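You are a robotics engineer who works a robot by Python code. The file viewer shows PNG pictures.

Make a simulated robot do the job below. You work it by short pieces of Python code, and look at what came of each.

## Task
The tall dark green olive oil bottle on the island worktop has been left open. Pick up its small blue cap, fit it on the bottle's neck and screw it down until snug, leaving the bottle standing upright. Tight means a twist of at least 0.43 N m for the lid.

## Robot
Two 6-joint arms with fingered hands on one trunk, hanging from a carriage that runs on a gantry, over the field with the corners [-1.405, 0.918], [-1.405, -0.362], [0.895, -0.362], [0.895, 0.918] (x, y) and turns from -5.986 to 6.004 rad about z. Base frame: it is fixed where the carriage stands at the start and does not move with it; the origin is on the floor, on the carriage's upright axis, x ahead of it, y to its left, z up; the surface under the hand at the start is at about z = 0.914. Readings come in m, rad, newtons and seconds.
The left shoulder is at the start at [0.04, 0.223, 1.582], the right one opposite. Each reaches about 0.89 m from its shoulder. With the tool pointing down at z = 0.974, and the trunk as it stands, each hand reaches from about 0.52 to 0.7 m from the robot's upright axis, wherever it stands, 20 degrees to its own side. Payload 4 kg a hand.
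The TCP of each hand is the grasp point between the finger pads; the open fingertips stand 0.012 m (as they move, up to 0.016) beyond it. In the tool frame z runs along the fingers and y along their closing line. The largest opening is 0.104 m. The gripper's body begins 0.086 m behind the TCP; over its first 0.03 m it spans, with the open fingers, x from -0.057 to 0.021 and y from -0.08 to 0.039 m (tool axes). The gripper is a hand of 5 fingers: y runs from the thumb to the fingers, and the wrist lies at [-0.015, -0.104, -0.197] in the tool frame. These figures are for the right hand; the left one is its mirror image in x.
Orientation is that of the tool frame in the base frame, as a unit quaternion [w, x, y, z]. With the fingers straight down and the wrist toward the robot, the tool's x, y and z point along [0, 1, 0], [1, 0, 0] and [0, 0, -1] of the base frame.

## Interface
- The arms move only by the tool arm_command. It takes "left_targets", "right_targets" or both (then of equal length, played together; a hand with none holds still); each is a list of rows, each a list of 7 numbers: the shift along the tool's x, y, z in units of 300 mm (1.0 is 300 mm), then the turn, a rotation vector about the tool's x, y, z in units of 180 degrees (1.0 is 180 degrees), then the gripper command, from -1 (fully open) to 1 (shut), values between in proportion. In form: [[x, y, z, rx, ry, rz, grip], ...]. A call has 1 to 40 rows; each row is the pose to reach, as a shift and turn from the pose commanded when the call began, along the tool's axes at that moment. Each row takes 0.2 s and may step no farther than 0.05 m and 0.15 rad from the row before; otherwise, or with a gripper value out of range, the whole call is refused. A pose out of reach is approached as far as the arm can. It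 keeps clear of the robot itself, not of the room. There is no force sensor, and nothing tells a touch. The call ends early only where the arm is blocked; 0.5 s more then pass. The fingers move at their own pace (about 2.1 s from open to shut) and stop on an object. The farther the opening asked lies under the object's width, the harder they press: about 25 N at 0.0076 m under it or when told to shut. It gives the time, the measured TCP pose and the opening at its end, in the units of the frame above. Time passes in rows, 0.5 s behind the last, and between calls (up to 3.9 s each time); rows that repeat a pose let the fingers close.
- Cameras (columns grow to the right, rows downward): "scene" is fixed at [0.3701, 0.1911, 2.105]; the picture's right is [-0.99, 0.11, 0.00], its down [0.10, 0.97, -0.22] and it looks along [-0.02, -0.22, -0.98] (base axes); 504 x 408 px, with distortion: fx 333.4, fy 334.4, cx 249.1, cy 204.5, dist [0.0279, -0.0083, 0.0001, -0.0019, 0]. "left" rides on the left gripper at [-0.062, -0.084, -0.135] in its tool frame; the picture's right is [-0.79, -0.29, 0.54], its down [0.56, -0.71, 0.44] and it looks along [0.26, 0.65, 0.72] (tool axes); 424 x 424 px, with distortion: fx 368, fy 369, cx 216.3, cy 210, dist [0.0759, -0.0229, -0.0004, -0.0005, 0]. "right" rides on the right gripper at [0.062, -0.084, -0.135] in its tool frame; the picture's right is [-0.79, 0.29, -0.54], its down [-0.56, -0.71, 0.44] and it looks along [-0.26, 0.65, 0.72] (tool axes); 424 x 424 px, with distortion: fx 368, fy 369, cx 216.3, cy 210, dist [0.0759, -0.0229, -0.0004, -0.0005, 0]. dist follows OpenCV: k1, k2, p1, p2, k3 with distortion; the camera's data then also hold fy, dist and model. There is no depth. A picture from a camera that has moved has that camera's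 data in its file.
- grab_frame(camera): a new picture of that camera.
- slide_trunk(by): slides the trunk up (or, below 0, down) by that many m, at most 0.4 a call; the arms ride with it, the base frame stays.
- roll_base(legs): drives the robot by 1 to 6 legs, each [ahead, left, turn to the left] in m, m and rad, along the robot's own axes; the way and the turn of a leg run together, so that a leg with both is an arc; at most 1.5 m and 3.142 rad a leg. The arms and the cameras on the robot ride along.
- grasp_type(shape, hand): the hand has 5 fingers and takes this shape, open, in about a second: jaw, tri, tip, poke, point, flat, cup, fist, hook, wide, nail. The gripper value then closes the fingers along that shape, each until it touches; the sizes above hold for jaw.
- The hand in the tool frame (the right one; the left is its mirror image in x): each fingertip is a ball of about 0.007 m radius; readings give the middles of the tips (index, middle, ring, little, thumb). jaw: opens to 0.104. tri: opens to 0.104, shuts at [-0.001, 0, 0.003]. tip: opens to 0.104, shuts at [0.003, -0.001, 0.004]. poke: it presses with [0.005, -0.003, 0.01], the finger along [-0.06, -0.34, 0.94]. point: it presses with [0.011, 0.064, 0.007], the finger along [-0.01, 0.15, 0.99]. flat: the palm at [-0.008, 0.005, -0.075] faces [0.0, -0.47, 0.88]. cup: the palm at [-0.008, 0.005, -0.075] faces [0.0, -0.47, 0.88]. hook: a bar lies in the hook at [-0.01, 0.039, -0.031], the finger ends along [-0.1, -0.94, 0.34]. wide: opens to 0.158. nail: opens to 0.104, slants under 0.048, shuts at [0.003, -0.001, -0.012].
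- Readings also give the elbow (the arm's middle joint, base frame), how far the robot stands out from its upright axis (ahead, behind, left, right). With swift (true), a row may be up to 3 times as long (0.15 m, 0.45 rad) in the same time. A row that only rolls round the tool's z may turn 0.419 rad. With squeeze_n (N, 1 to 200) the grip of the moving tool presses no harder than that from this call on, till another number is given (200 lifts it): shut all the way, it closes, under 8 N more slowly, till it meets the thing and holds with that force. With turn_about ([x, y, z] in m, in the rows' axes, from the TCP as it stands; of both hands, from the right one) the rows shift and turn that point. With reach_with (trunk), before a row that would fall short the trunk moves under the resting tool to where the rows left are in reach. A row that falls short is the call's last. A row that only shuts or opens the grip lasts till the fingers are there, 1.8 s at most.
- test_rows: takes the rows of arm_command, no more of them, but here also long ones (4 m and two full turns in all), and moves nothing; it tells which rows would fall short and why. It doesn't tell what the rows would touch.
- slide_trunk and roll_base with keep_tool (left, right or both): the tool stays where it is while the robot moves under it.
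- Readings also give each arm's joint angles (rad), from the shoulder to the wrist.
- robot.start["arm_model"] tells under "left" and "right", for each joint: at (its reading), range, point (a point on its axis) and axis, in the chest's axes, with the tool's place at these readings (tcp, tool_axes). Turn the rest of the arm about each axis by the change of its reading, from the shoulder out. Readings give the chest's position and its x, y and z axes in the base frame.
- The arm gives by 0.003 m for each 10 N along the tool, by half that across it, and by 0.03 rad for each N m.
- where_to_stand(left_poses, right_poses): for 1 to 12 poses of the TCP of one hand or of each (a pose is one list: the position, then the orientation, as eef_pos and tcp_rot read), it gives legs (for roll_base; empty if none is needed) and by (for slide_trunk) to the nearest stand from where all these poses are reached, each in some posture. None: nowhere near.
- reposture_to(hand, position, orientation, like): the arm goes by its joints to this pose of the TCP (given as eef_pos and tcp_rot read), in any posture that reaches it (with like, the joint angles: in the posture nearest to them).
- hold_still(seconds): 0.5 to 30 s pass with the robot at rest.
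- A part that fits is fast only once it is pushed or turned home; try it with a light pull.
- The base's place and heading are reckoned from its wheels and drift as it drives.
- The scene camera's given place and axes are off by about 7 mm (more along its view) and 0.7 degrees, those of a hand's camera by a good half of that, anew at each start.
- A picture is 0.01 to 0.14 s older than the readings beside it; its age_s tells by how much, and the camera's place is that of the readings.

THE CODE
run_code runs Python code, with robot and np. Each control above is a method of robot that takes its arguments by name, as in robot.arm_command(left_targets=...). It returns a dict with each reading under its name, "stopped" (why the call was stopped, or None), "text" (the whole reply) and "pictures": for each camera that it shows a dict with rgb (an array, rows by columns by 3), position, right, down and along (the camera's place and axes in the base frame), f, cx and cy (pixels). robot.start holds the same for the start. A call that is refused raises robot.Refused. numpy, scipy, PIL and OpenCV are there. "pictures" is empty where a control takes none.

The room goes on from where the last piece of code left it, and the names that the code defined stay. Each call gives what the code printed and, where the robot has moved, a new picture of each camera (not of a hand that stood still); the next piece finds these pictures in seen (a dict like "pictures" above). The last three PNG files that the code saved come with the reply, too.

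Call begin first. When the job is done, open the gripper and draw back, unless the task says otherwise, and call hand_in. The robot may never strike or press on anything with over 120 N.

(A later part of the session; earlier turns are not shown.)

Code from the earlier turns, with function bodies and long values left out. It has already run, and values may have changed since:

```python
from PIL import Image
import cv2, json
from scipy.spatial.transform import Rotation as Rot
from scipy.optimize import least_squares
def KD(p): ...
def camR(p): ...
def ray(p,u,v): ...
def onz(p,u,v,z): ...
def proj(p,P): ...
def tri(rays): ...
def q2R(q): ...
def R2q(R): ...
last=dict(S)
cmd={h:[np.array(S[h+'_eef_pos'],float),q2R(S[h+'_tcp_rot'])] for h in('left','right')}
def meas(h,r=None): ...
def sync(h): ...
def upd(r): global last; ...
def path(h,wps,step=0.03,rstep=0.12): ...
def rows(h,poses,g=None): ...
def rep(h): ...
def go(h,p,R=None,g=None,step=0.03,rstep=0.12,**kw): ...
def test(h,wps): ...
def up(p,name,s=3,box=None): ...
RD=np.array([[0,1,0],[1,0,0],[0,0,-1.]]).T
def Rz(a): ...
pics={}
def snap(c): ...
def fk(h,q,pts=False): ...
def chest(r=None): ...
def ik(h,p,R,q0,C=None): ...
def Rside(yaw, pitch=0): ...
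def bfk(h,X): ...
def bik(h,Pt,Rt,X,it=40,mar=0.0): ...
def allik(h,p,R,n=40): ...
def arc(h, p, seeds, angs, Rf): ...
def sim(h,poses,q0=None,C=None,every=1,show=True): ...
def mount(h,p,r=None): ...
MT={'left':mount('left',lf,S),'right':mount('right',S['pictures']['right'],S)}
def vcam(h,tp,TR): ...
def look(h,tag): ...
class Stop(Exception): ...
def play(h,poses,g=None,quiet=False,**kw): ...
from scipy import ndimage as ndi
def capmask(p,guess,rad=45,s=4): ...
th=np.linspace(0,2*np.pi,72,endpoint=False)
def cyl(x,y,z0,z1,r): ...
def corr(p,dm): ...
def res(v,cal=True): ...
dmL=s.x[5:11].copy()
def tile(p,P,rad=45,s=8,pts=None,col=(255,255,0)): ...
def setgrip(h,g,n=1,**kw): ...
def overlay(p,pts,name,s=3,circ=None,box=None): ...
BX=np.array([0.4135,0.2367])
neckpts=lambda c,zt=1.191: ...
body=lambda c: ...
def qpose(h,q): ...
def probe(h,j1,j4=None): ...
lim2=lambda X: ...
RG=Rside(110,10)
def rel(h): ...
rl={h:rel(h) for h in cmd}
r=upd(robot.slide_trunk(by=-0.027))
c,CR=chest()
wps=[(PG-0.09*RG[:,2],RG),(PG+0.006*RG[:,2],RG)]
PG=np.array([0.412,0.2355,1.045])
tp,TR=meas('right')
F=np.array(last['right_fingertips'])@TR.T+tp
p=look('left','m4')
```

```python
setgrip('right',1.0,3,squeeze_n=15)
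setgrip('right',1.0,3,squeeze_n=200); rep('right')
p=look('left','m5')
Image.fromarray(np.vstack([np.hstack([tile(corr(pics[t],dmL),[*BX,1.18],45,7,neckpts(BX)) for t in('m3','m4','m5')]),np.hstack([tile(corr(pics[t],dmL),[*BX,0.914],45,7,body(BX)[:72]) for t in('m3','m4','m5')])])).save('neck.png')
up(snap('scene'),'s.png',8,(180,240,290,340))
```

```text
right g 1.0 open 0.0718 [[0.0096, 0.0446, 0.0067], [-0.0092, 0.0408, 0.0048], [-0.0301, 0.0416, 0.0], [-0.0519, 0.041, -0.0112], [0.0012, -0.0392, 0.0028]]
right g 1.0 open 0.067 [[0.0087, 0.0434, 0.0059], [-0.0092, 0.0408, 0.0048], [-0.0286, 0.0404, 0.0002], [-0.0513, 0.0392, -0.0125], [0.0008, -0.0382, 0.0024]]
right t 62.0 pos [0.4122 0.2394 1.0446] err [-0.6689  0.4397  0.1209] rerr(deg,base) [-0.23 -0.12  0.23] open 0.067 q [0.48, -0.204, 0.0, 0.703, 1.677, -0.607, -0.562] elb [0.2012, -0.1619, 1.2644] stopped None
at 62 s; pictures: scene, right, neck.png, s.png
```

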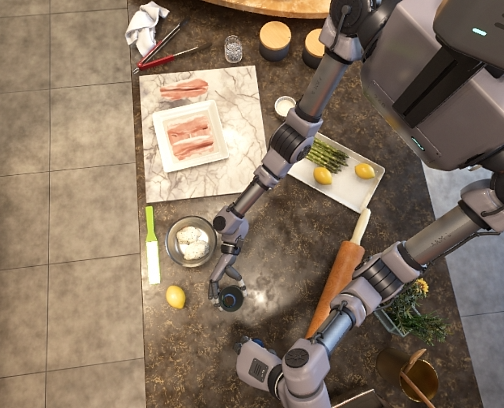

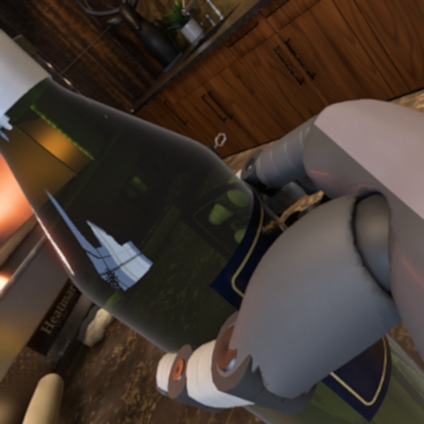

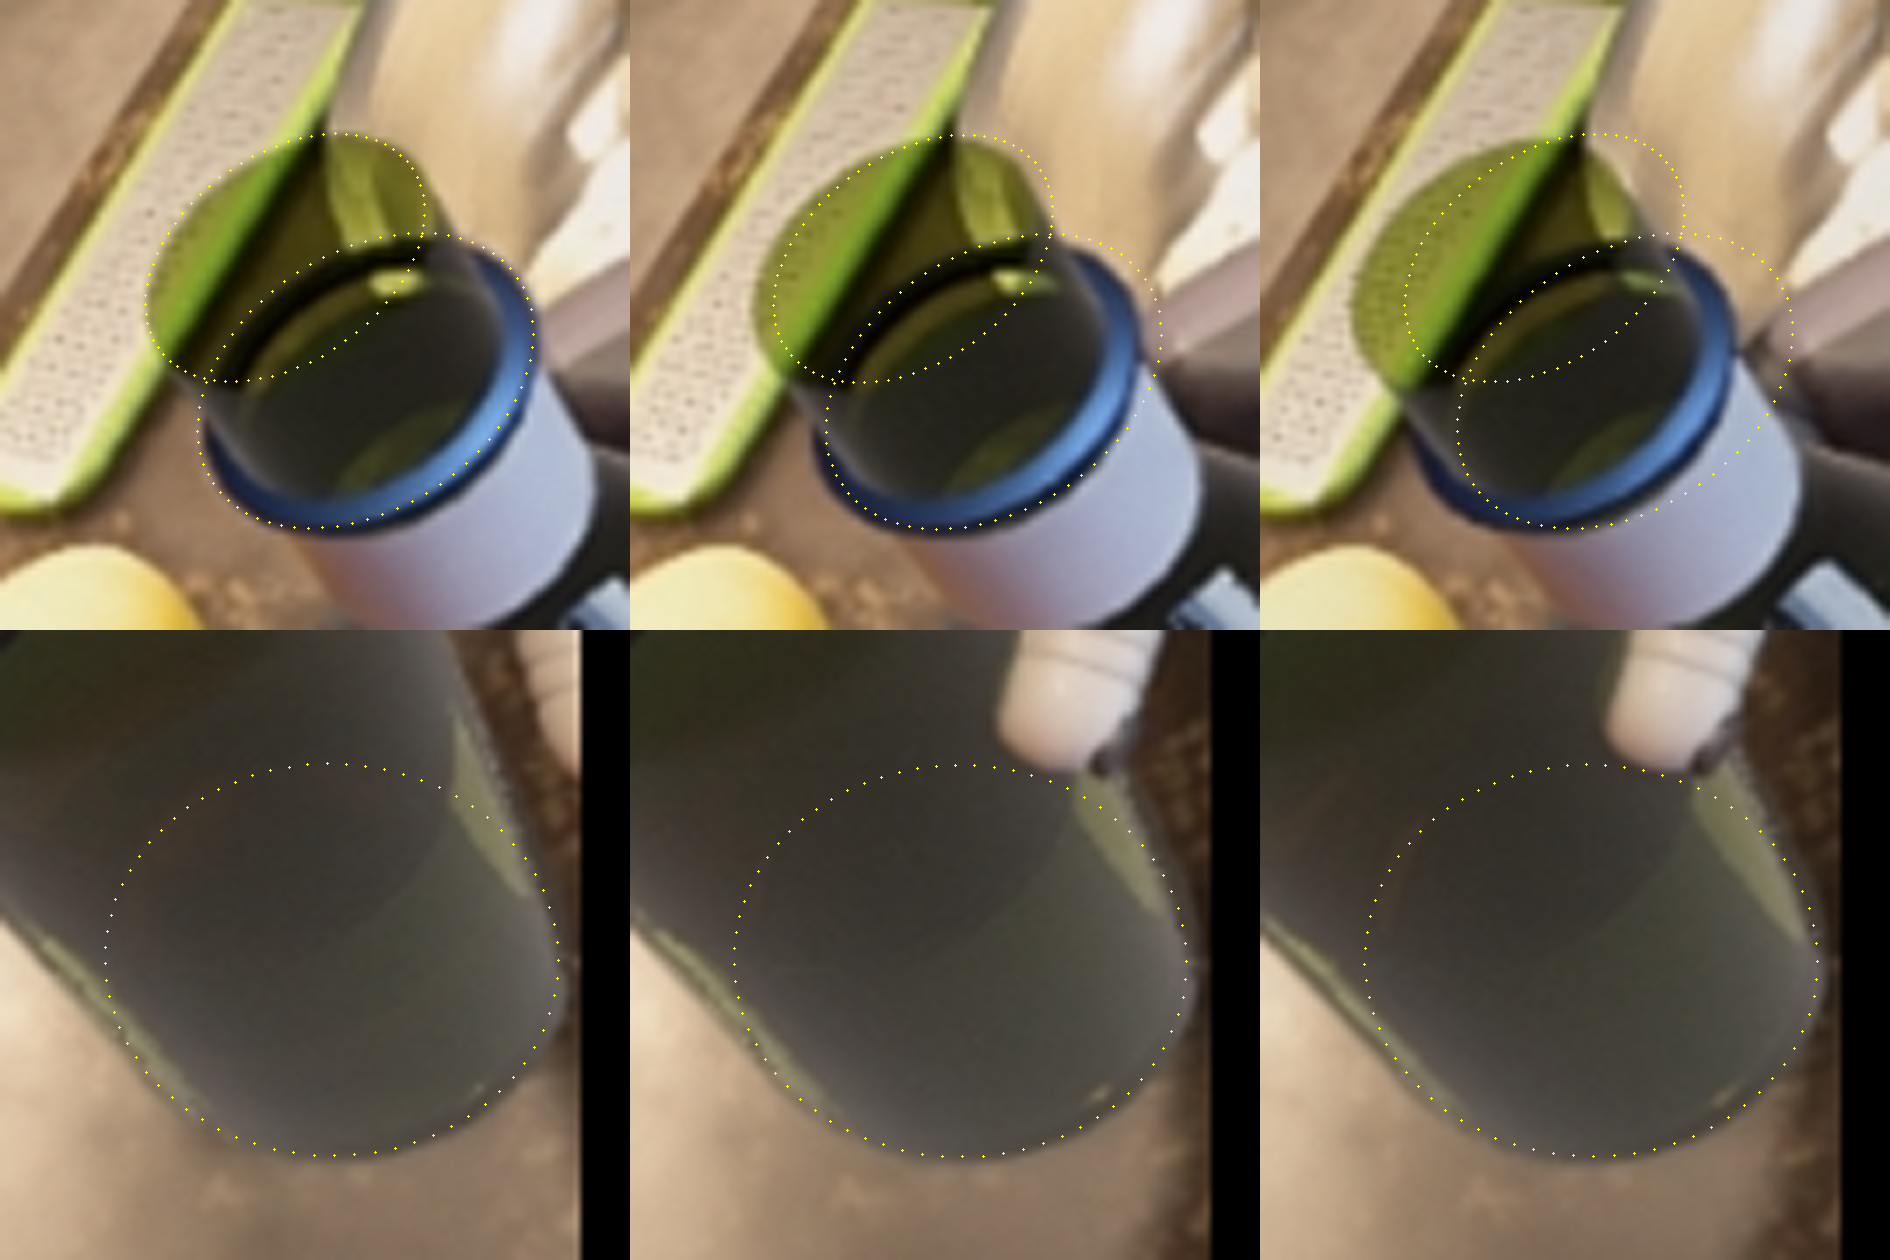

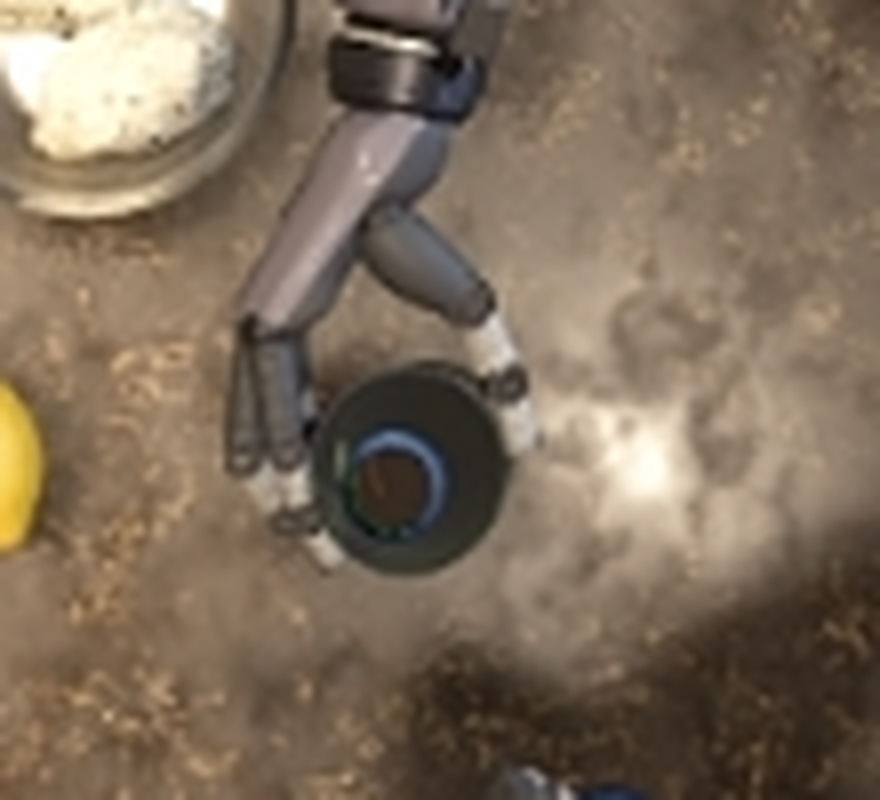

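```python
def blue(p):
    im=p['rgb'].astype(float); return np.clip((im[...,2]-im[...,0])/(im[...,2]+25)-0.2,0,0.25)
def shift_px(p0,p1,c,rad=30):
    u,v=np.round(c).astype(int)
    A=cv2.resize(blue(p0)[v-rad:v+rad,u-rad:u+rad].astype(np.float32),None,fx=5,fy=5,interpolation=cv2.INTER_CUBIC)
    B=cv2.resize(blue(p1)[v-rad-15:v+rad+15,u-rad-15:u+rad+15].astype(np.float32),None,fx=5,fy=5,interpolation=cv2.INTER_CUBIC)
    M=cv2.matchTemplate(B,A,cv2.TM_CCOEFF_NORMED); _,mx,_,loc=cv2.minMaxLoc(M)
    return np.array(loc)/5-15,mx
p3=corr(pics['m3'],dmL); cpx=proj(p3,[*BX,1.171])[0]
def neckshift(t):
    d,mx=shift_px(pics['m3'],pics[t],cpx); D=onz(p3,*(cpx+d),1.171)-onz(p3,*cpx,1.171); print(t,d,round(mx,2),D*1000); return D
D=neckshift('m5')
def rock(D,gain=1.0):
    rv=np.cross([0,0,1],-D)/0.257*gain; Rr=Rot.from_rotvec(rv).as_matrix()
    piv=np.array([*BX,0.914])+0.035*D/np.linalg.norm(D)
    p0,R0=cmd['right']; p1=piv+Rr@(p0-piv); print('move',(p1-p0)*1000,np.degrees(rv))
    play('right',path('right',[(p1,Rr@R0)],0.001,0.006))
rock(D,0.9); look('left','m6'); D=neckshift('m6')
```

```text
m5 [-8.6 -0.6] 0.98 [6.8857 1.0988 0.    ]
move [-3.1356 -0.5004 -0.9   ] [ 0.2205 -1.3816  0.    ]
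right t 63.5 pos [0.4081 0.2394 1.0442] err [-1.6333  0.9401  0.6209] rerr(deg,base) [-0.07  0.38  0.09] open 0.0674 q [0.473, -0.202, 0.0, 0.703, 1.707, -0.613, -0.606] elb [0.1973, -0.1608, 1.2581] stopped None
m6 [-0.6  0.6] 0.99 [0.1697 0.5519 0.    ]
at 63 s; pictures: scene
```

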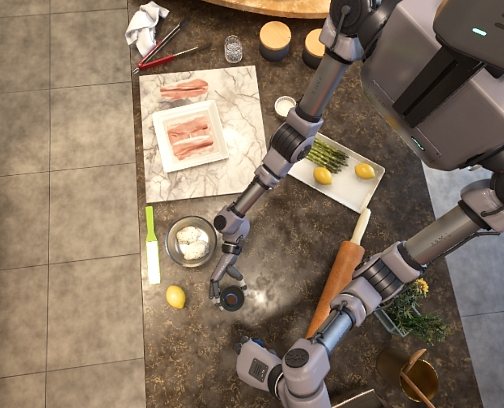

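```python
ms=[(p['tcp'][1].T@(np.array(p['position'])-p['tcp'][0]),p['tcp'][1].T@camR(p)) for t,p in pics.items() if 'tcp' in p and t[0]!='r']
mo=np.mean([m[0] for m in ms],0); mR=Rot.from_matrix([m[1] for m in ms]).mean().as_matrix()
print(mo,np.std([m[0] for m in ms],0)); print(mR)
MT['left']=(mo,mR)
def toolcam(p):
    q=dict(p); q['position']=mo.copy(); q['right'],q['down'],q['along']=mR.T; return corr(q,dmL)
def capmodel(v,r=0.0168,h=0.019):
    # v: centre of top face in tool frame, tilt about x,y ; axis along +z (down)
    c=np.c_[r*np.cos(th),r*np.sin(th)]; P=np.r_[np.c_[c,np.zeros(72)],np.c_[c,np.full(72,h)]]
    return P@Rot.from_rotvec([v[3],v[4],0]).as_matrix().T+v[:3]
def capcont(p,s=4):
    x0,y0=165,225; im=cv2.resize(p['rgb'][y0:345,x0:290],None,fx=s,fy=s,interpolation=cv2.INTER_CUBIC).astype(float)
    g=ndi.gaussian_filter(im,(1.2,1.2,0))
    m=((g[...,2]-g[...,0])>3)&(g[...,0]<g[...,2]*0.85)
    m=ndi.binary_opening(m,iterations=3)
    lab,n=ndi.label(m); m=ndi.binary_fill_holes(lab==lab[(280-y0)*s,(215-x0)*s])
    c=max(cv2.findContours(m.astype(np.uint8),cv2.RETR_EXTERNAL,cv2.CHAIN_APPROX_NONE)[0],key=len)[:,0].astype(float)
    return (c+0.5)/s-0.5+[x0,y0]
angs=np.radians(np.arange(175,401,7.5)); dd=np.c_[np.cos(angs),np.sin(angs)]
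def fitcap(p,tilt=True):
    q=toolcam(p); c=capcont(p); sup=(c@dd.T).max(0)
    f=lambda v:np.r_[((proj(q,capmodel(v))@dd.T).max(0)-sup)/2,v[3:]/(0.05 if tilt else 1e-4),(v[2]+0.0046)/0.003]
    s=least_squares(f,[0,0,-0.005,0,0],x_scale=[.001,.001,.001,.02,.02])
    im=tile(q,[0,0,0.004],55,6,capmodel(s.x)); u,v=proj(q,[0,0,0.004])[0].astype(int)
    for a in c[::8]: cv2.circle(im,tuple(((a-[u-55,v-55]+.5)*6).astype(int).tolist()),1,(255,0,0),-1)
    print(s.x[:3]*1000,np.degrees(s.x[3:]),np.std(s.fun[:-3]*2)); return s.x,im
ims=[]
for t in('t4','t6','m6'):
    fitcap(pics[t],False); v,im=fitcap(pics[t]); ims.append(im)
Image.fromarray(np.hstack(ims)).save('cap.png')
```

```text
[-0.0614 -0.0837 -0.1351] [0.001  0.001  0.0007]
[[-0.789   0.5577  0.2577]
 [-0.288  -0.7063  0.6467]
 [ 0.5426  0.436   0.7179]]
[-0.6719 -1.5765 -4.5489] [0. 0.] 0.5092035014432745
[-0.8774 -1.5499 -4.4847] [0.0984 1.171 ] 0.44243241490191043
[ 0.277   0.7632 -1.7151] [0. 0.] 0.48414121069071936
[ 0.1232  0.8356 -1.7207] [0.5764 0.8496] 0.4300655652928885
[-0.3508 -0.395  -3.6381] [0. 0.] 0.4249803469838422
[-0.5022 -0.374  -3.5846] [0.0549 0.8733] 0.38037426098619953
at 63 s; pictures: cap.png
```

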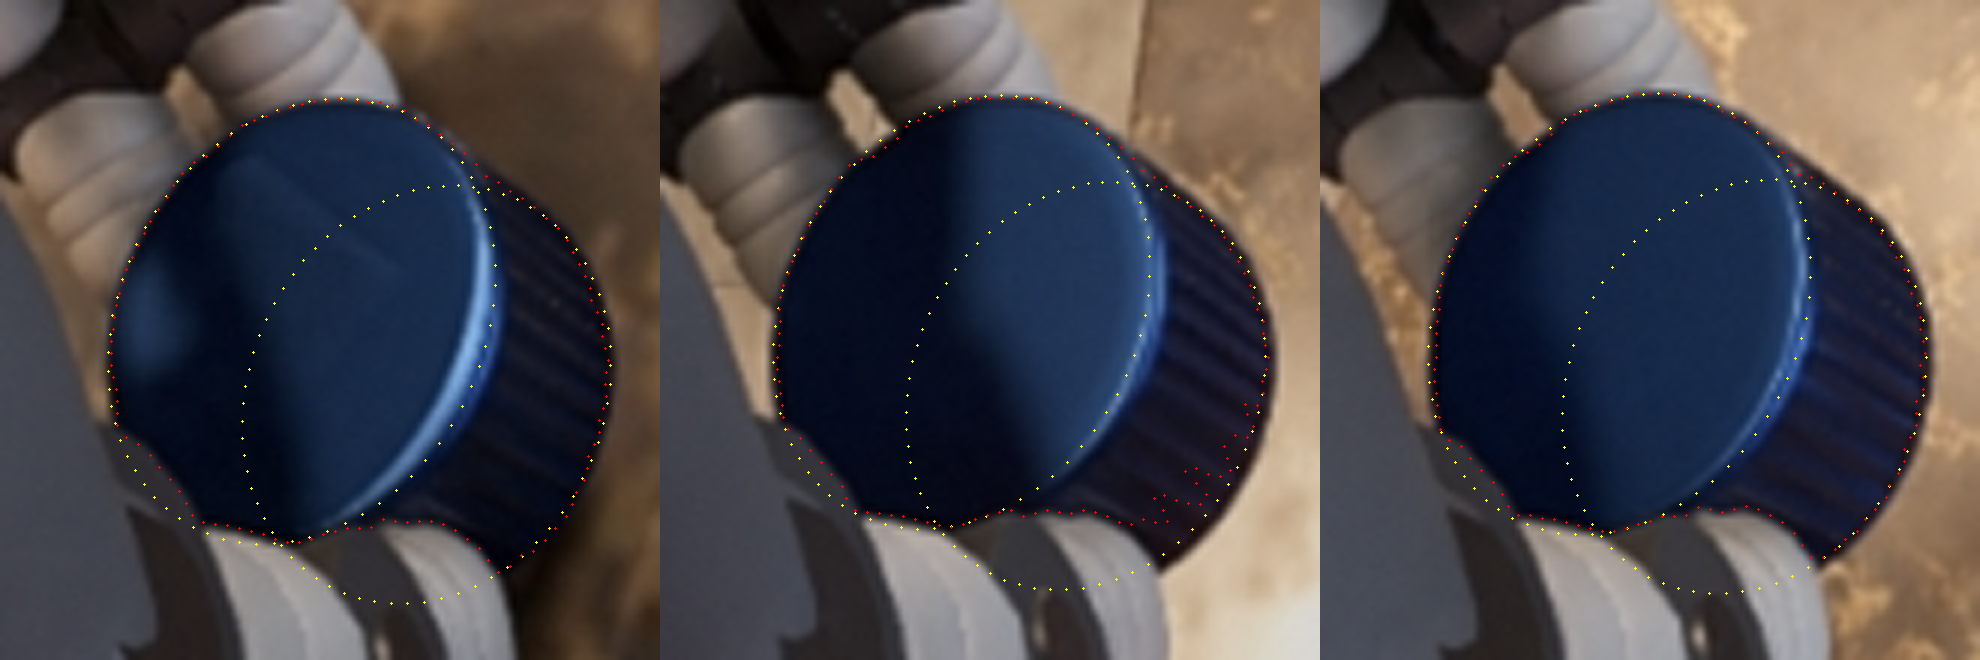

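```python
CAP=np.array([-0.0008,-0.0011,-0.0046])
NK=np.array([0.4135,0.2372])
def overneck(psi,z,nk=None):
    nk=NK if nk is None else nk
    R=Rz(psi)@RD; return np.array([nk[0],nk[1],z])-R@np.array([CAP[0],CAP[1],0]),R
go('left',(0.39,0.285,1.24),Rz(-22)@RD,step=0.02); look('left','h0')
pz,R=overneck(-22,1.238)
test('left',[(pz,R),overneck(-22,1.188),overneck(-50,1.188),overneck(-90,1.188)])
go('left',pz,R,step=0.015); look('left','h1')
Image.fromarray(np.hstack([tile(corr(pics[t],dmL),[*NK,1.18],60,7,neckpts(NK)) for t in('h0','h1')])).save('neck.png')
```

```text
left t 64.8 pos [0.3893 0.2823 1.2402] err [-0.7 -2.7  0.2] rerr(deg,base) [ 0.16 -0.03 -0.02] open 0.0266 q [0.665, -0.133, 0.0, 1.567, 0.37, -1.768, -0.684] elb [0.0791, 0.1533, 1.2942] stopped None
every row is in reach
left fingertips at the last pose, as now bent (base frame): [[0.406, 0.216, 1.183], [0.423, 0.219, 1.183], [0.44, 0.24, 1.253], [0.456, 0.243, 1.258], [0.413, 0.259, 1.185]]
left t 66.1 pos [0.4137 0.2385 1.2361] err [-1.1196  0.9703 -1.9   ] rerr(deg,base) [ 0.09  0.06 -0.17] open 0.0266 q [0.66, -0.262, 0.0, 1.532, 0.239, -1.73, -0.696] elb [0.0961, 0.1099, 1.3025] stopped None
at 66 s; pictures: scene, left, neck.png
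```

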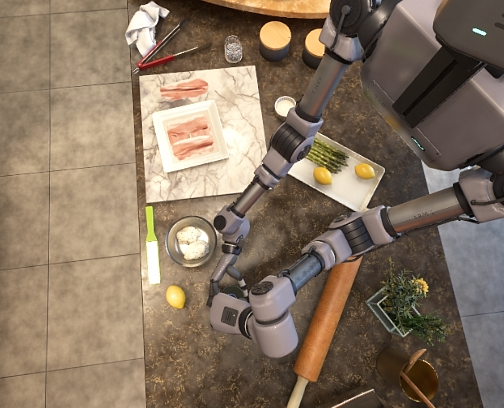

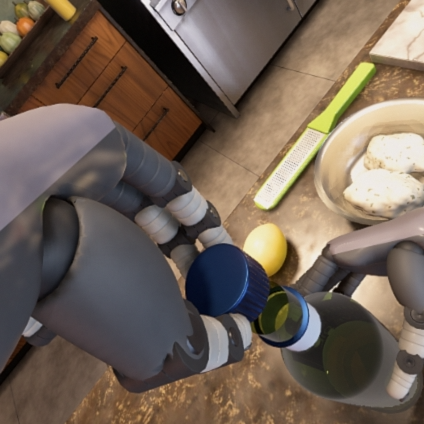

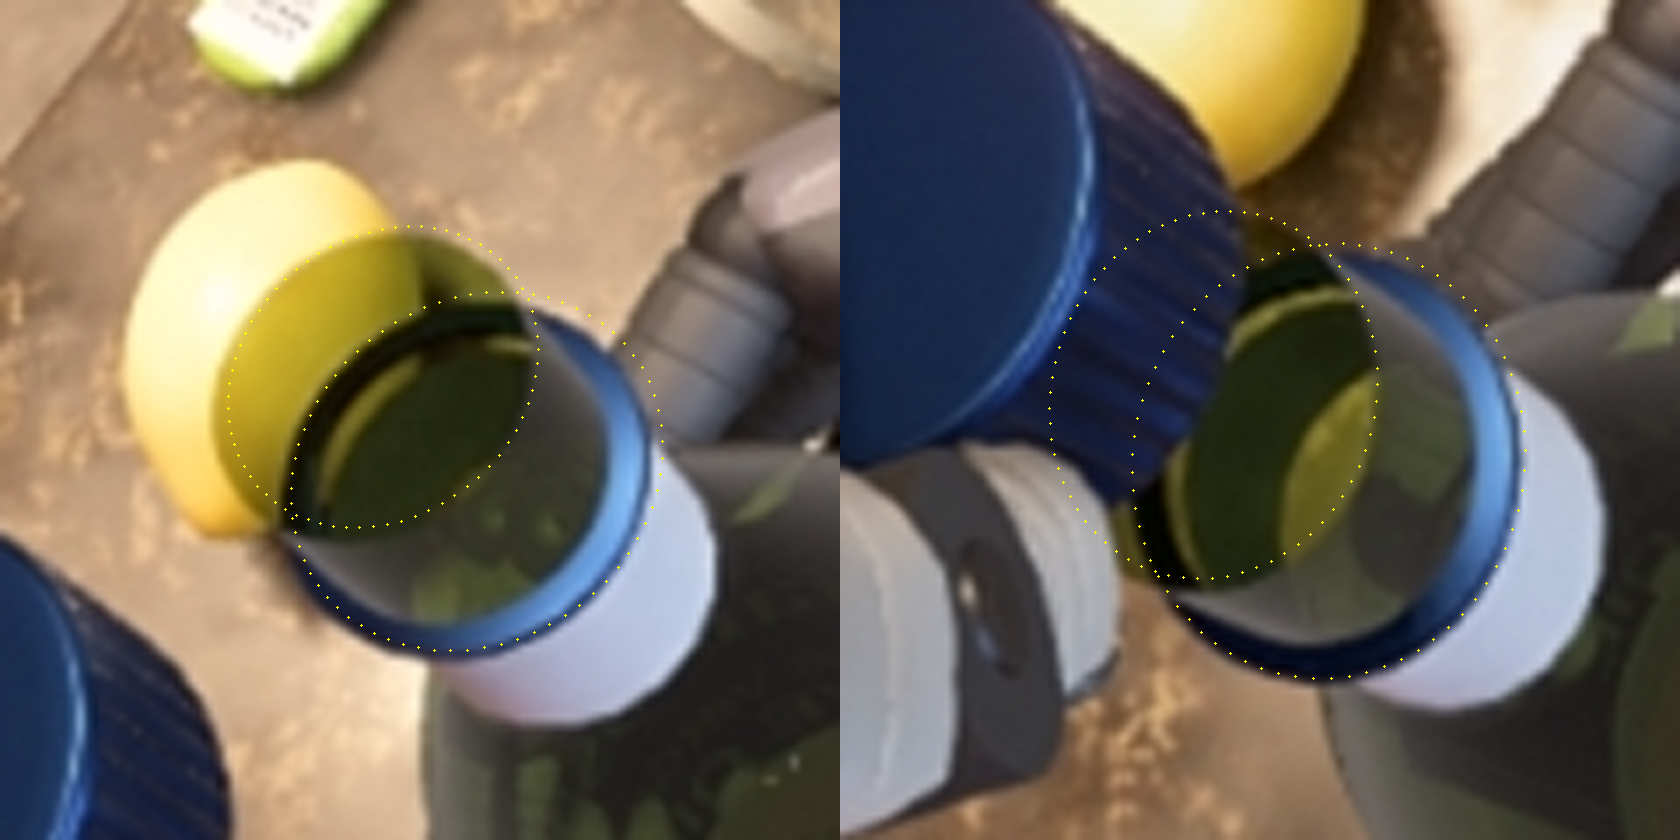

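```python
NK=np.array([0.4137,0.2378])
def capc():
    tp,TR=meas('left'); return tp+TR@CAP
def show(tag,name='neck.png',nk=None,zt=1.191):
    nk=NK if nk is None else nk
    p=look('left',tag); q=corr(p,dmL)
    im=tile(q,[*nk,1.185],65,8,neckpts(nk,zt))
    raw=tile(q,[*nk,1.185],65,8)
    Image.fromarray(np.hstack([im,raw])).save(name); print('cap top centre',capc(),'off mm',(capc()[:2]-nk)*1000)
pz,R=overneck(-22,1.2115)
go('left',pz+[0.001,-0.0007,0],R,step=0.005)
show('h2')
```

```text
left t 67.8 pos [0.4146 0.2376 1.2104] err [-1.4196  0.1703 -1.1   ] rerr(deg,base) [ 0.09  0.06 -0.17] open 0.0265 q [0.63, -0.258, 0.0, 1.496, 0.239, -1.667, -0.721] elb [0.0902, 0.1097, 1.2953] stopped None
cap top centre [0.4133 0.2373 1.215 ] off mm [-0.4155 -0.5333]
at 68 s; pictures: scene, left
```

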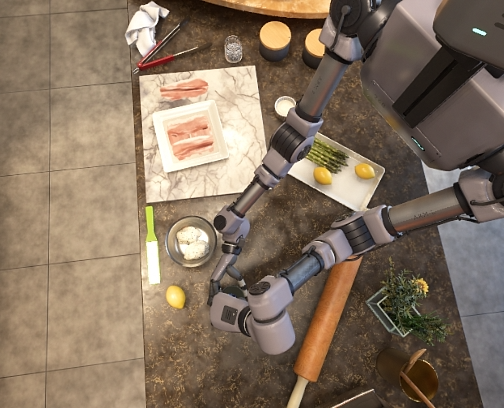

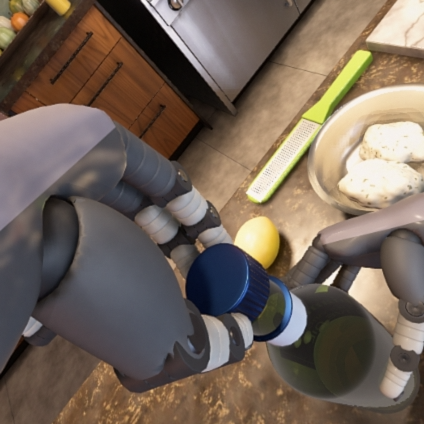

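View /workdir/runs/start0/neck.png

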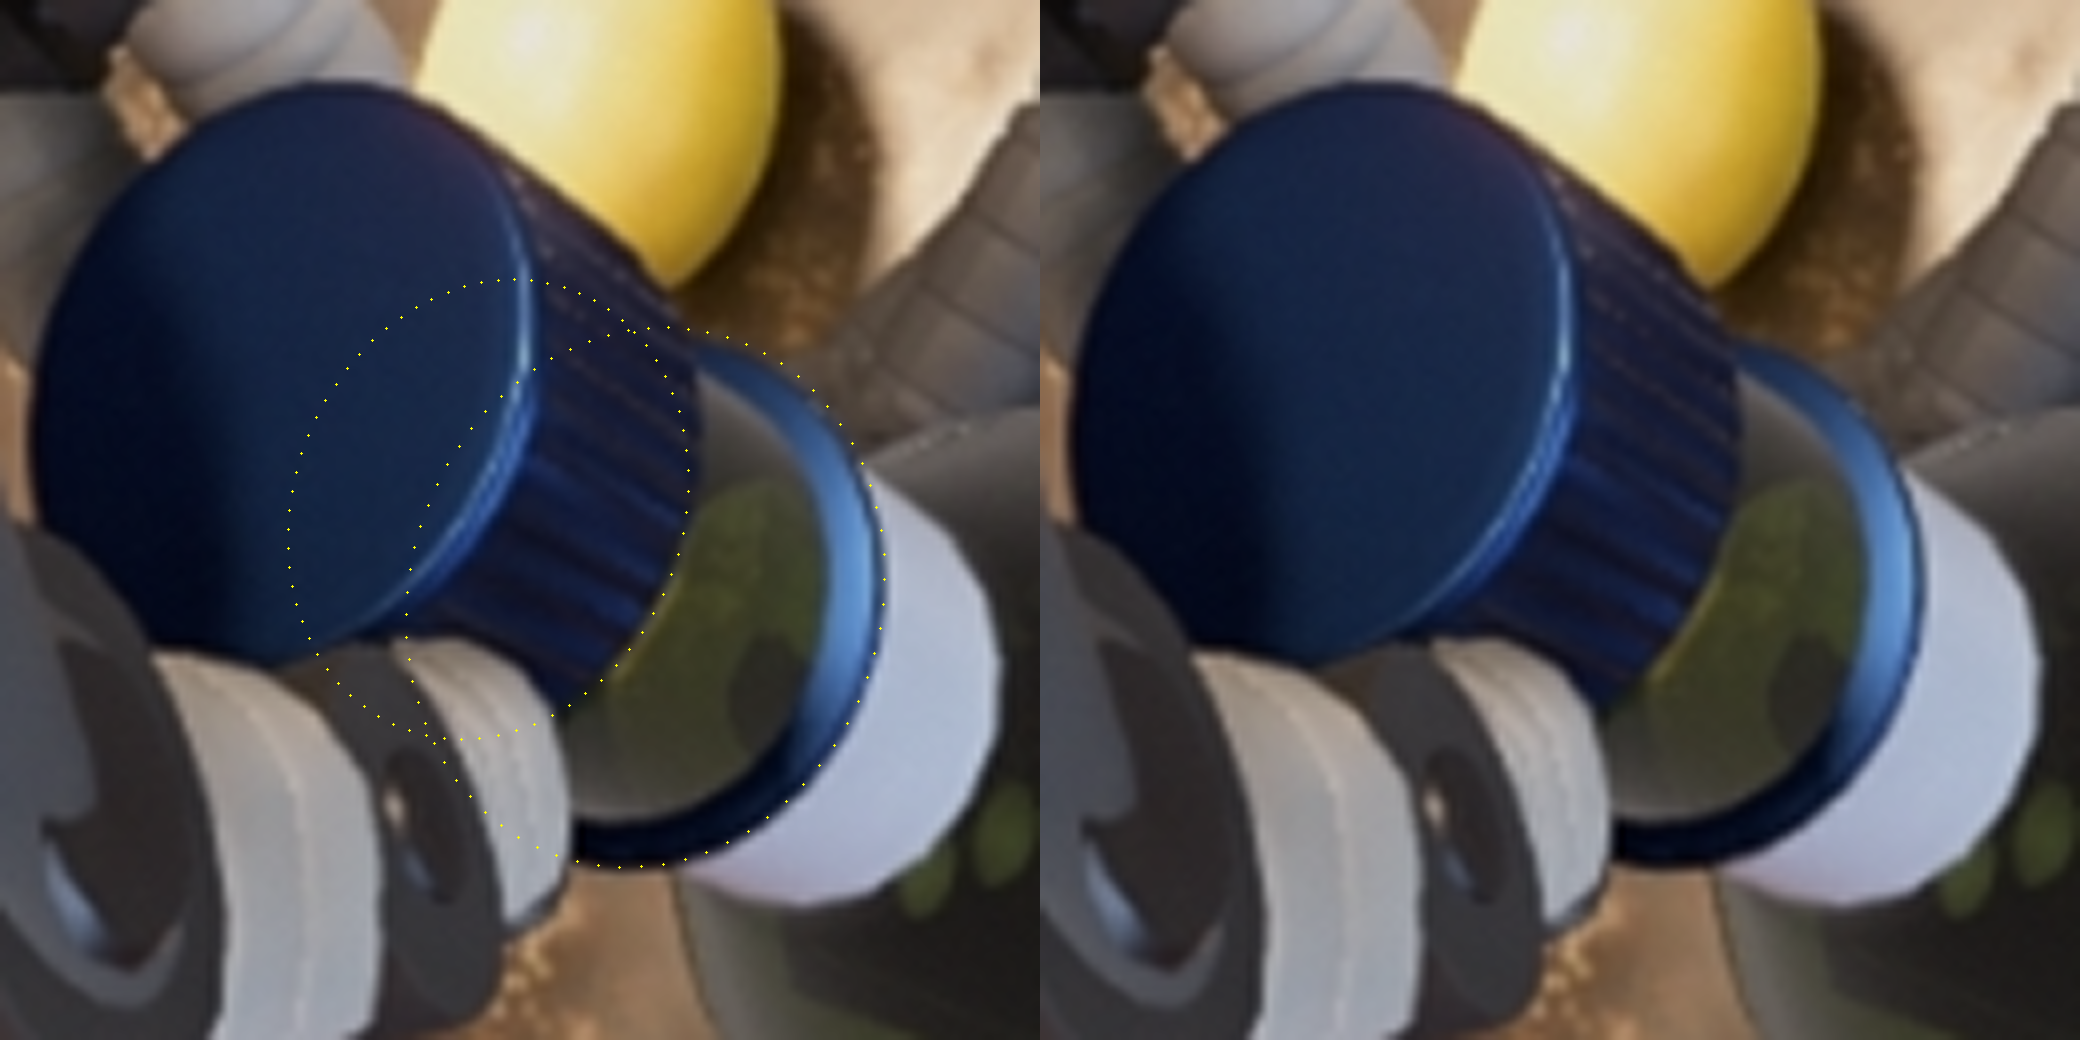

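```python
NK=np.array([0.4135,0.2380])
OFF=np.array([0.0013,-0.0002,0])
pz,R=overneck(-22,1.2005)
go('left',pz+OFF,R,step=0.002)
show('h3','h3.png'); v,im=fitcap(pics['h3']); print(last['left_fingertips']); rep('right')
```

```text
left t 69.5 pos [0.4139 0.2398 1.1979] err [-2.2196  1.6703 -2.6   ] rerr(deg,base) [-0.   -0.    0.08] open 0.0265 q [0.618, -0.25, 0.0, 1.477, 0.248, -1.639, -0.731] elb [0.0875, 0.1112, 1.2922] stopped None
cap top centre [0.4126 0.2395 1.2025] off mm [-0.9191  1.4685]
[-14.3631 -24.7104 -31.8616] [-2.1238  0.8982] 3.1420287065058803
[[-0.0068, 0.02, 0.0044], [0.0103, 0.018, 0.0043], [0.0267, -0.0044, -0.0657], [0.0428, -0.0062, -0.0715], [-0.0003, -0.0238, 0.0021]]
right t 69.5 pos [0.4083 0.2397 1.0443] err [-1.4333  1.2401  0.7209] rerr(deg,base) [0.07 0.29 0.1 ] open 0.066 q [0.475, -0.202, 0.0, 0.702, 1.709, -0.613, -0.604] elb [0.1982, -0.1647, 1.2601] stopped None
at 69 s; pictures: scene, left
```

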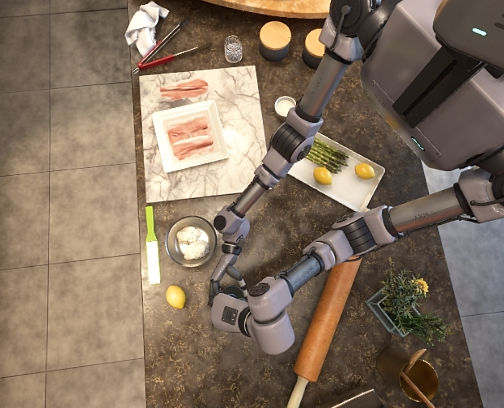

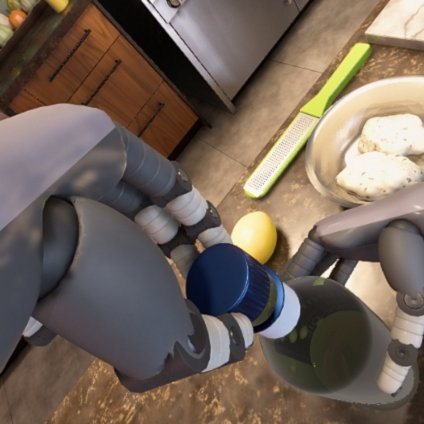

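```python
def view(tags,name='v.png',nk=None):
    nk=NK if nk is None else nk; out=[]
    for t in tags:
        p=pics[t]; q=corr(p,dmL); x0,y0,x1,y1,s=175,225,320,365,(6 if len(tags)<3 else 4)
        im=cv2.resize(np.ascontiguousarray(p['rgb'][y0:y1,x0:x1]),None,fx=s,fy=s,interpolation=cv2.INTER_CUBIC)
        im=(255*(im/255.)**0.7).astype(np.uint8)
        for a in proj(q,neckpts(nk)[:72]): cv2.circle(im,tuple(((a-[x0,y0]+.5)*s).astype(int).tolist()),1,(255,255,0),-1)
        for a in proj(toolcam(p),capmodel(np.r_[CAP,0,0]))[::2]: cv2.circle(im,tuple(((a-[x0,y0]+.5)*s).astype(int).tolist()),1,(255,0,0),-1)
        out.append(im)
    Image.fromarray(np.hstack(out)).save(name)
def show(tag):
    look('left',tag); print('cap top centre',capc(),'off mm',(capc()[:2]-NK)*1000, last['left_fingertips'])
view(['h2','h3'])
```

```text
at 69 s; pictures: v.png
```

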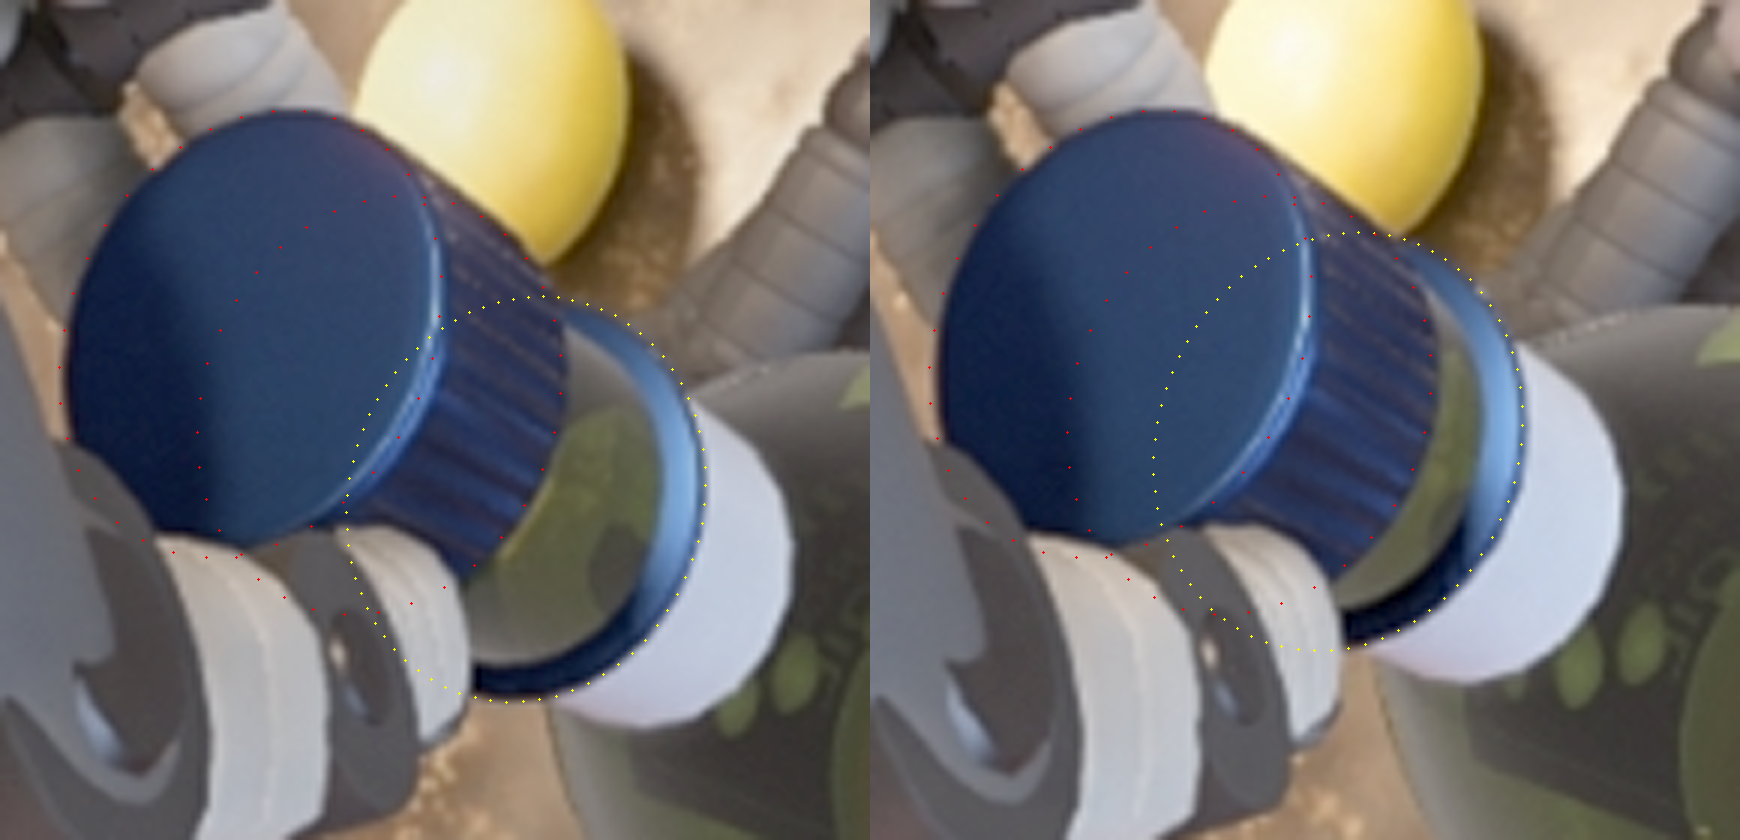

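```python
OFF=np.array([0.0015,-0.0007,0])
for t,z in(('h4',1.1965),('h5',1.1935)):
    pz,R=overneck(-22,z); go('left',pz+OFF,R,step=0.001); show(t)
view(['h4','h5'])
```

```text
left t 71.0 pos [0.4142 0.2396 1.1954] err [-2.1196  1.9703 -1.1   ] rerr(deg,base) [-0.   -0.    0.08] open 0.0262 q [0.613, -0.251, 0.0, 1.475, 0.246, -1.632, -0.733] elb [0.0808, 0.1103, 1.2893] stopped None
cap top centre [0.4129 0.2393 1.2   ] off mm [-0.6191  1.2685] [[-0.0068, 0.02, 0.0044], [0.0103, 0.018, 0.0043], [0.0267, -0.0044, -0.0657], [0.0428, -0.0062, -0.0715], [0.0001, -0.0234, 0.0016]]
left t 72.1 pos [0.4154 0.2391 1.1925] err [-0.9196  1.4703 -1.    ] rerr(deg,base) [ 0.06 -0.09  0.08] open 0.0262 q [0.609, -0.25, 0.0, 1.471, 0.246, -1.625, -0.737] elb [0.0828, 0.1089, 1.2898] stopped None
cap top centre [0.4141 0.2388 1.1971] off mm [0.5733 0.7634] [[-0.0068, 0.02, 0.0044], [0.0103, 0.018, 0.0043], [0.0267, -0.0044, -0.0657], [0.0428, -0.0062, -0.0715], [0.0001, -0.0234, 0.0016]]
at 72 s; pictures: scene, left, v.png
```

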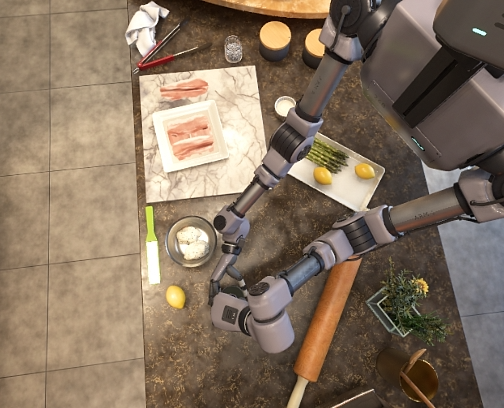

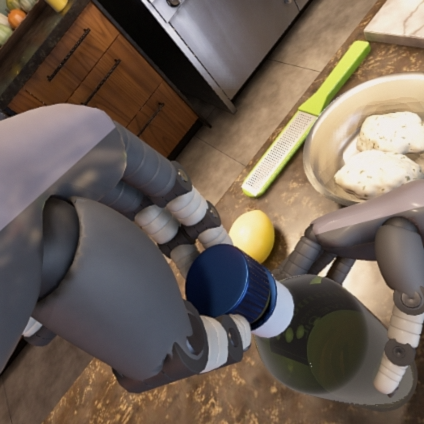

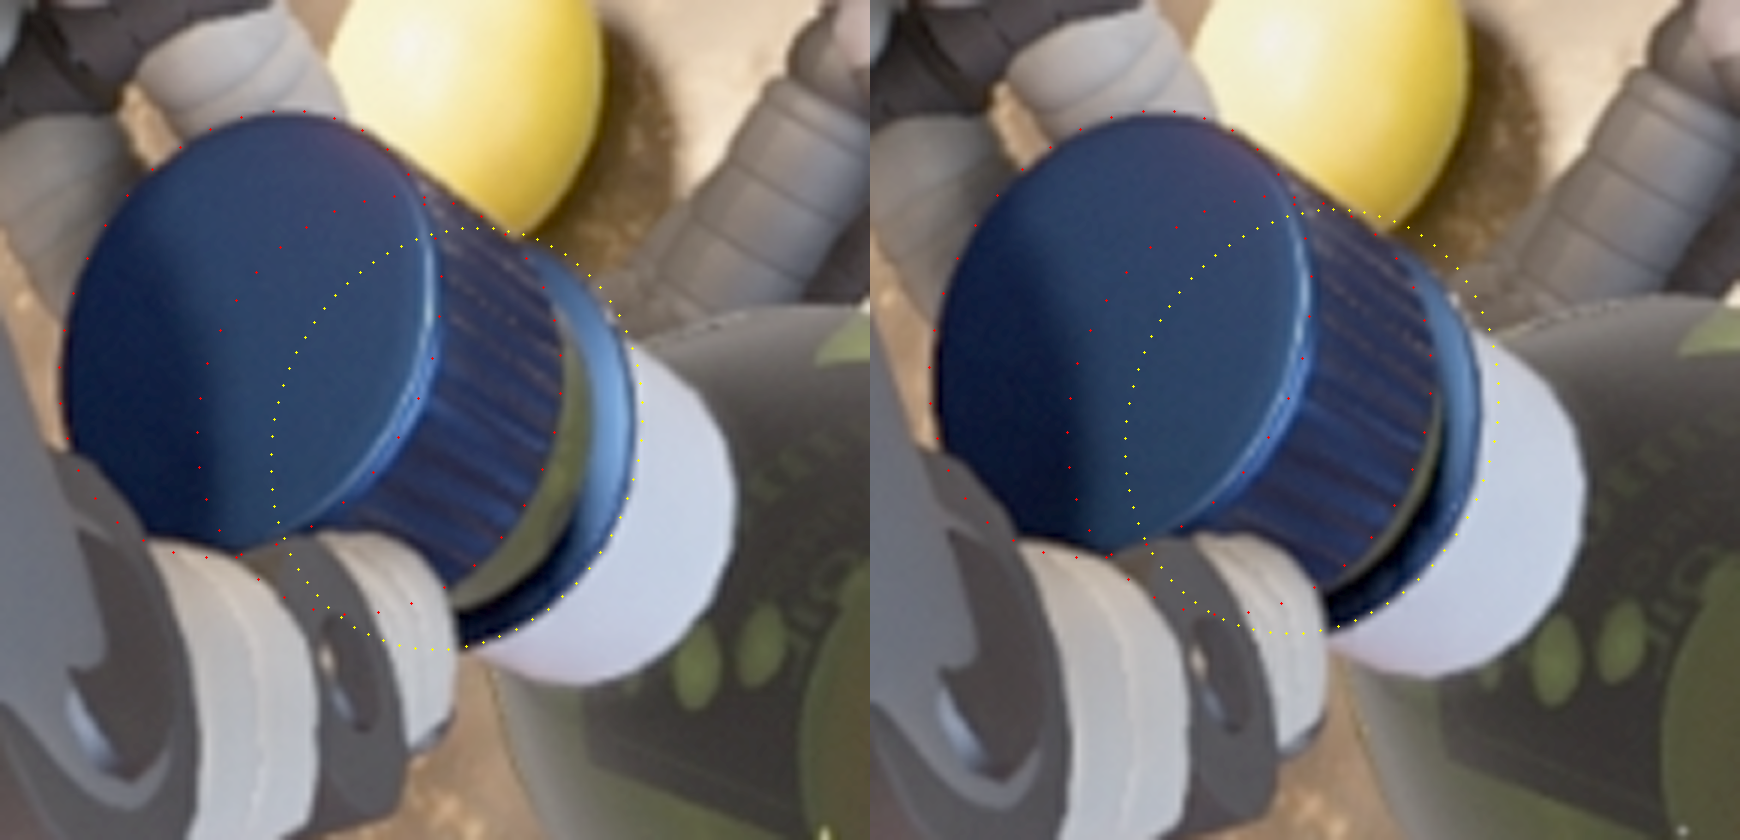

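```python
for t,z in(('h6',1.1915),('h7',1.1895)):
    pz,R=overneck(-22,z); go('left',pz+OFF,R,step=0.001); show(t)
view(['h6','h7']); rep('right')
```

```text
left t 73.0 pos [0.4158 0.2382 1.1923] err [-0.5196  0.5703  0.8   ] rerr(deg,base) [ 0.06 -0.09 -0.17] open 0.0263 q [0.611, -0.251, 0.0, 1.466, 0.246, -1.621, -0.738] elb [0.0846, 0.1076, 1.2913] stopped None
cap top centre [0.4145 0.2379 1.1969] off mm [ 0.9718 -0.1308] [[-0.0068, 0.02, 0.0044], [0.0092, 0.0172, 0.0024], [0.0267, -0.0044, -0.0657], [0.0428, -0.0062, -0.0715], [0.0005, -0.0228, 0.0028]]
left t 73.9 pos [0.4165 0.2377 1.192 ] err [0.1804 0.0703 2.5   ] rerr(deg,base) [ 0.19 -0.29 -0.02] open 0.0268 q [0.607, -0.253, 0.0, 1.468, 0.243, -1.62, -0.738] elb [0.0843, 0.1069, 1.2882] stopped None
cap top centre [0.4152 0.2374 1.1966] off mm [ 1.6575 -0.6447] [[-0.0073, 0.0192, 0.0036], [0.0103, 0.0158, 0.0032], [0.0267, -0.0044, -0.0657], [0.0428, -0.0062, -0.0715], [0.0012, -0.0238, 0.0033]]
right t 73.9 pos [0.4092 0.239  1.0444] err [-0.5333  0.5401  0.8209] rerr(deg,base) [-0.08  0.1   0.29] open 0.0659 q [0.476, -0.202, 0.0, 0.7, 1.709, -0.613, -0.606] elb [0.2019, -0.1618, 1.2579] stopped None
at 74 s; pictures: scene, v.png
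```

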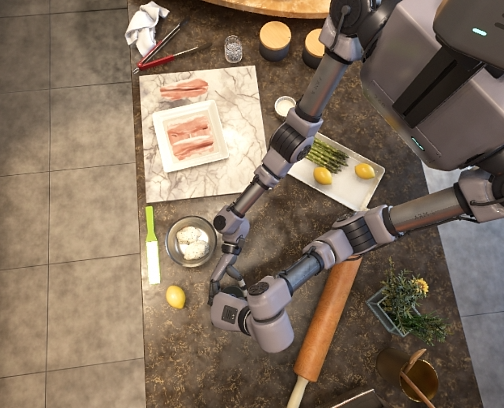

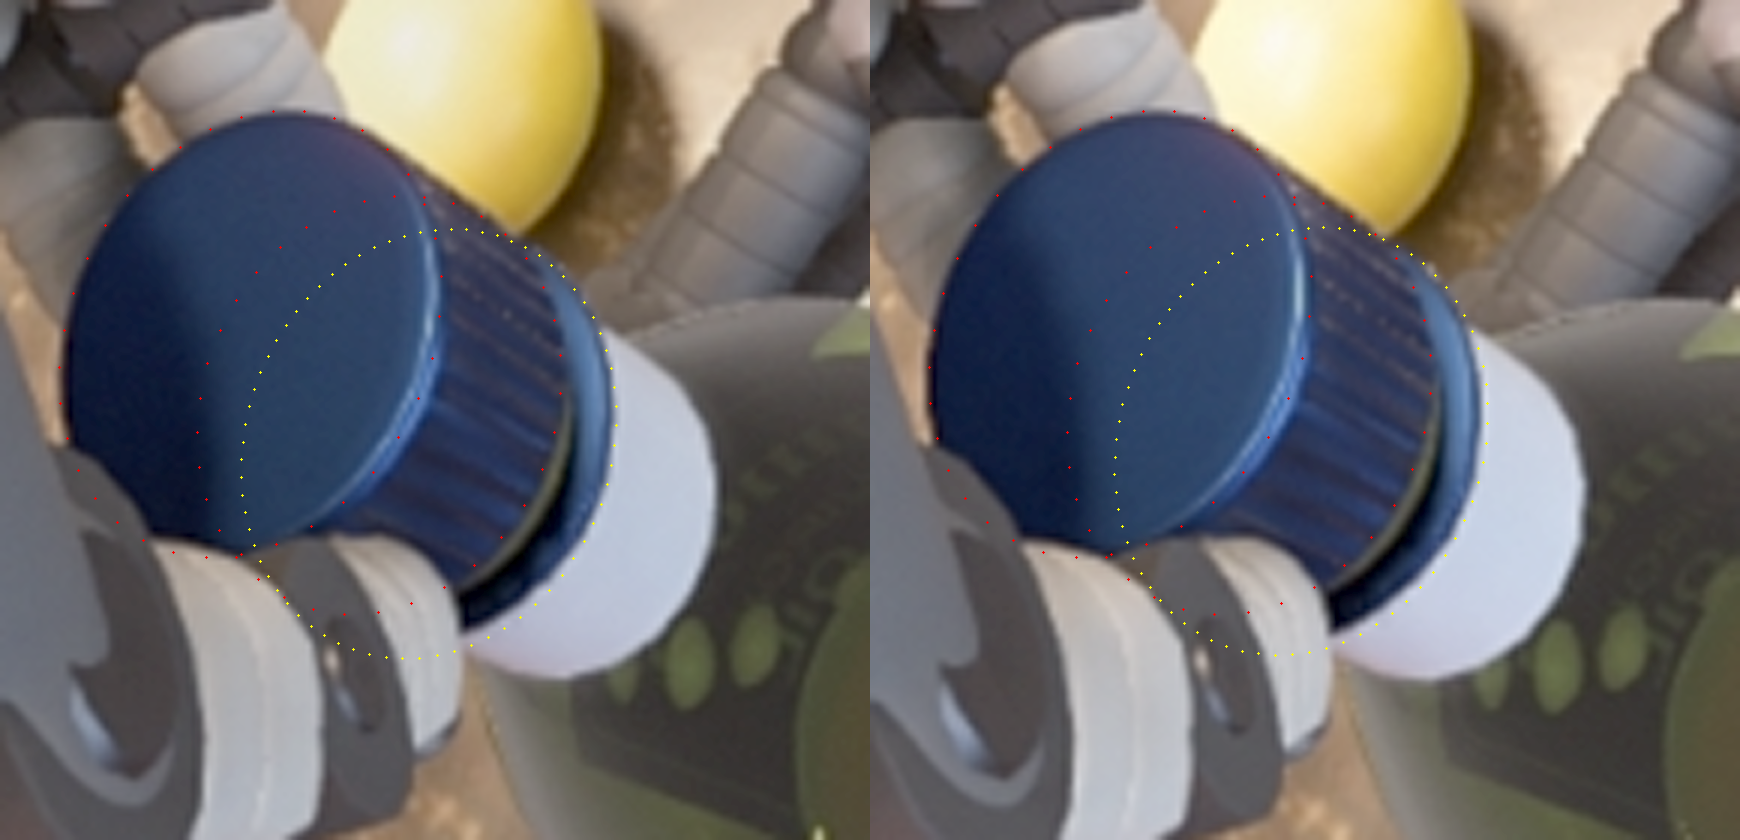

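```python
OFF=np.array([0.0006,0.0,0])
def turn(a0,a1,z0,z1=None,stepdeg=4,**kw):
    z1=z0 if z1 is None else z1
    n=int(np.ceil(abs(a1-a0)/stepdeg)); poses=[]
    for i in range(1,n+1):
        pz,R=overneck(a0+(a1-a0)*i/n,z0+(z1-z0)*i/n); poses.append((pz+OFF,R))
    return play('left',poses,**kw)
turn(-22,-55,1.190,1.1897); show('s1a')
turn(-55,-87,1.1897,1.1894); show('s1b'); rep('right')
view(['s1a','s1b'])
```

```text
left t 76.2 pos [0.4152 0.2369 1.1915] err [-0.1863 -0.6578  1.8   ] rerr(deg,base) [-0.22 -0.07  0.17] open 0.0268 q [0.782, -0.168, 0.0, 1.201, 0.531, -1.808, -1.19] elb [0.1091, 0.1519, 1.3273] stopped None
cap top centre [0.4139 0.2374 1.1961] off mm [ 0.4069 -0.644 ] [[-0.007, 0.0205, 0.0043], [0.0101, 0.0164, 0.0029], [0.0267, -0.0044, -0.0657], [0.0428, -0.0062, -0.0715], [0.0001, -0.0227, 0.0026]]
left t 78.3 pos [0.4149 0.2373 1.1912] err [-0.0565  0.3566  1.8   ] rerr(deg,base) [-0.23 -0.12  0.21] open 0.0268 q [1.037, -0.166, 0.0, 0.712, 0.567, -1.918, -1.73] elb [0.1496, 0.1793, 1.3993] stopped None
cap top centre [0.414  0.2384 1.1958] off mm [0.53   0.3716] [[-0.007, 0.0205, 0.0043], [0.0101, 0.0164, 0.0029], [0.0267, -0.0044, -0.0657], [0.0428, -0.0062, -0.0715], [-0.0006, -0.0216, 0.003]]
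right t 78.3 pos [0.4079 0.2409 1.0452] err [-1.8333  2.4401  1.6209] rerr(deg,base) [-0.03  0.16  0.11] open 0.0661 q [0.475, -0.204, 0.0, 0.7, 1.712, -0.613, -0.613] elb [0.1991, -0.1607, 1.259] stopped None
at 78 s; pictures: scene, left, v.png
```

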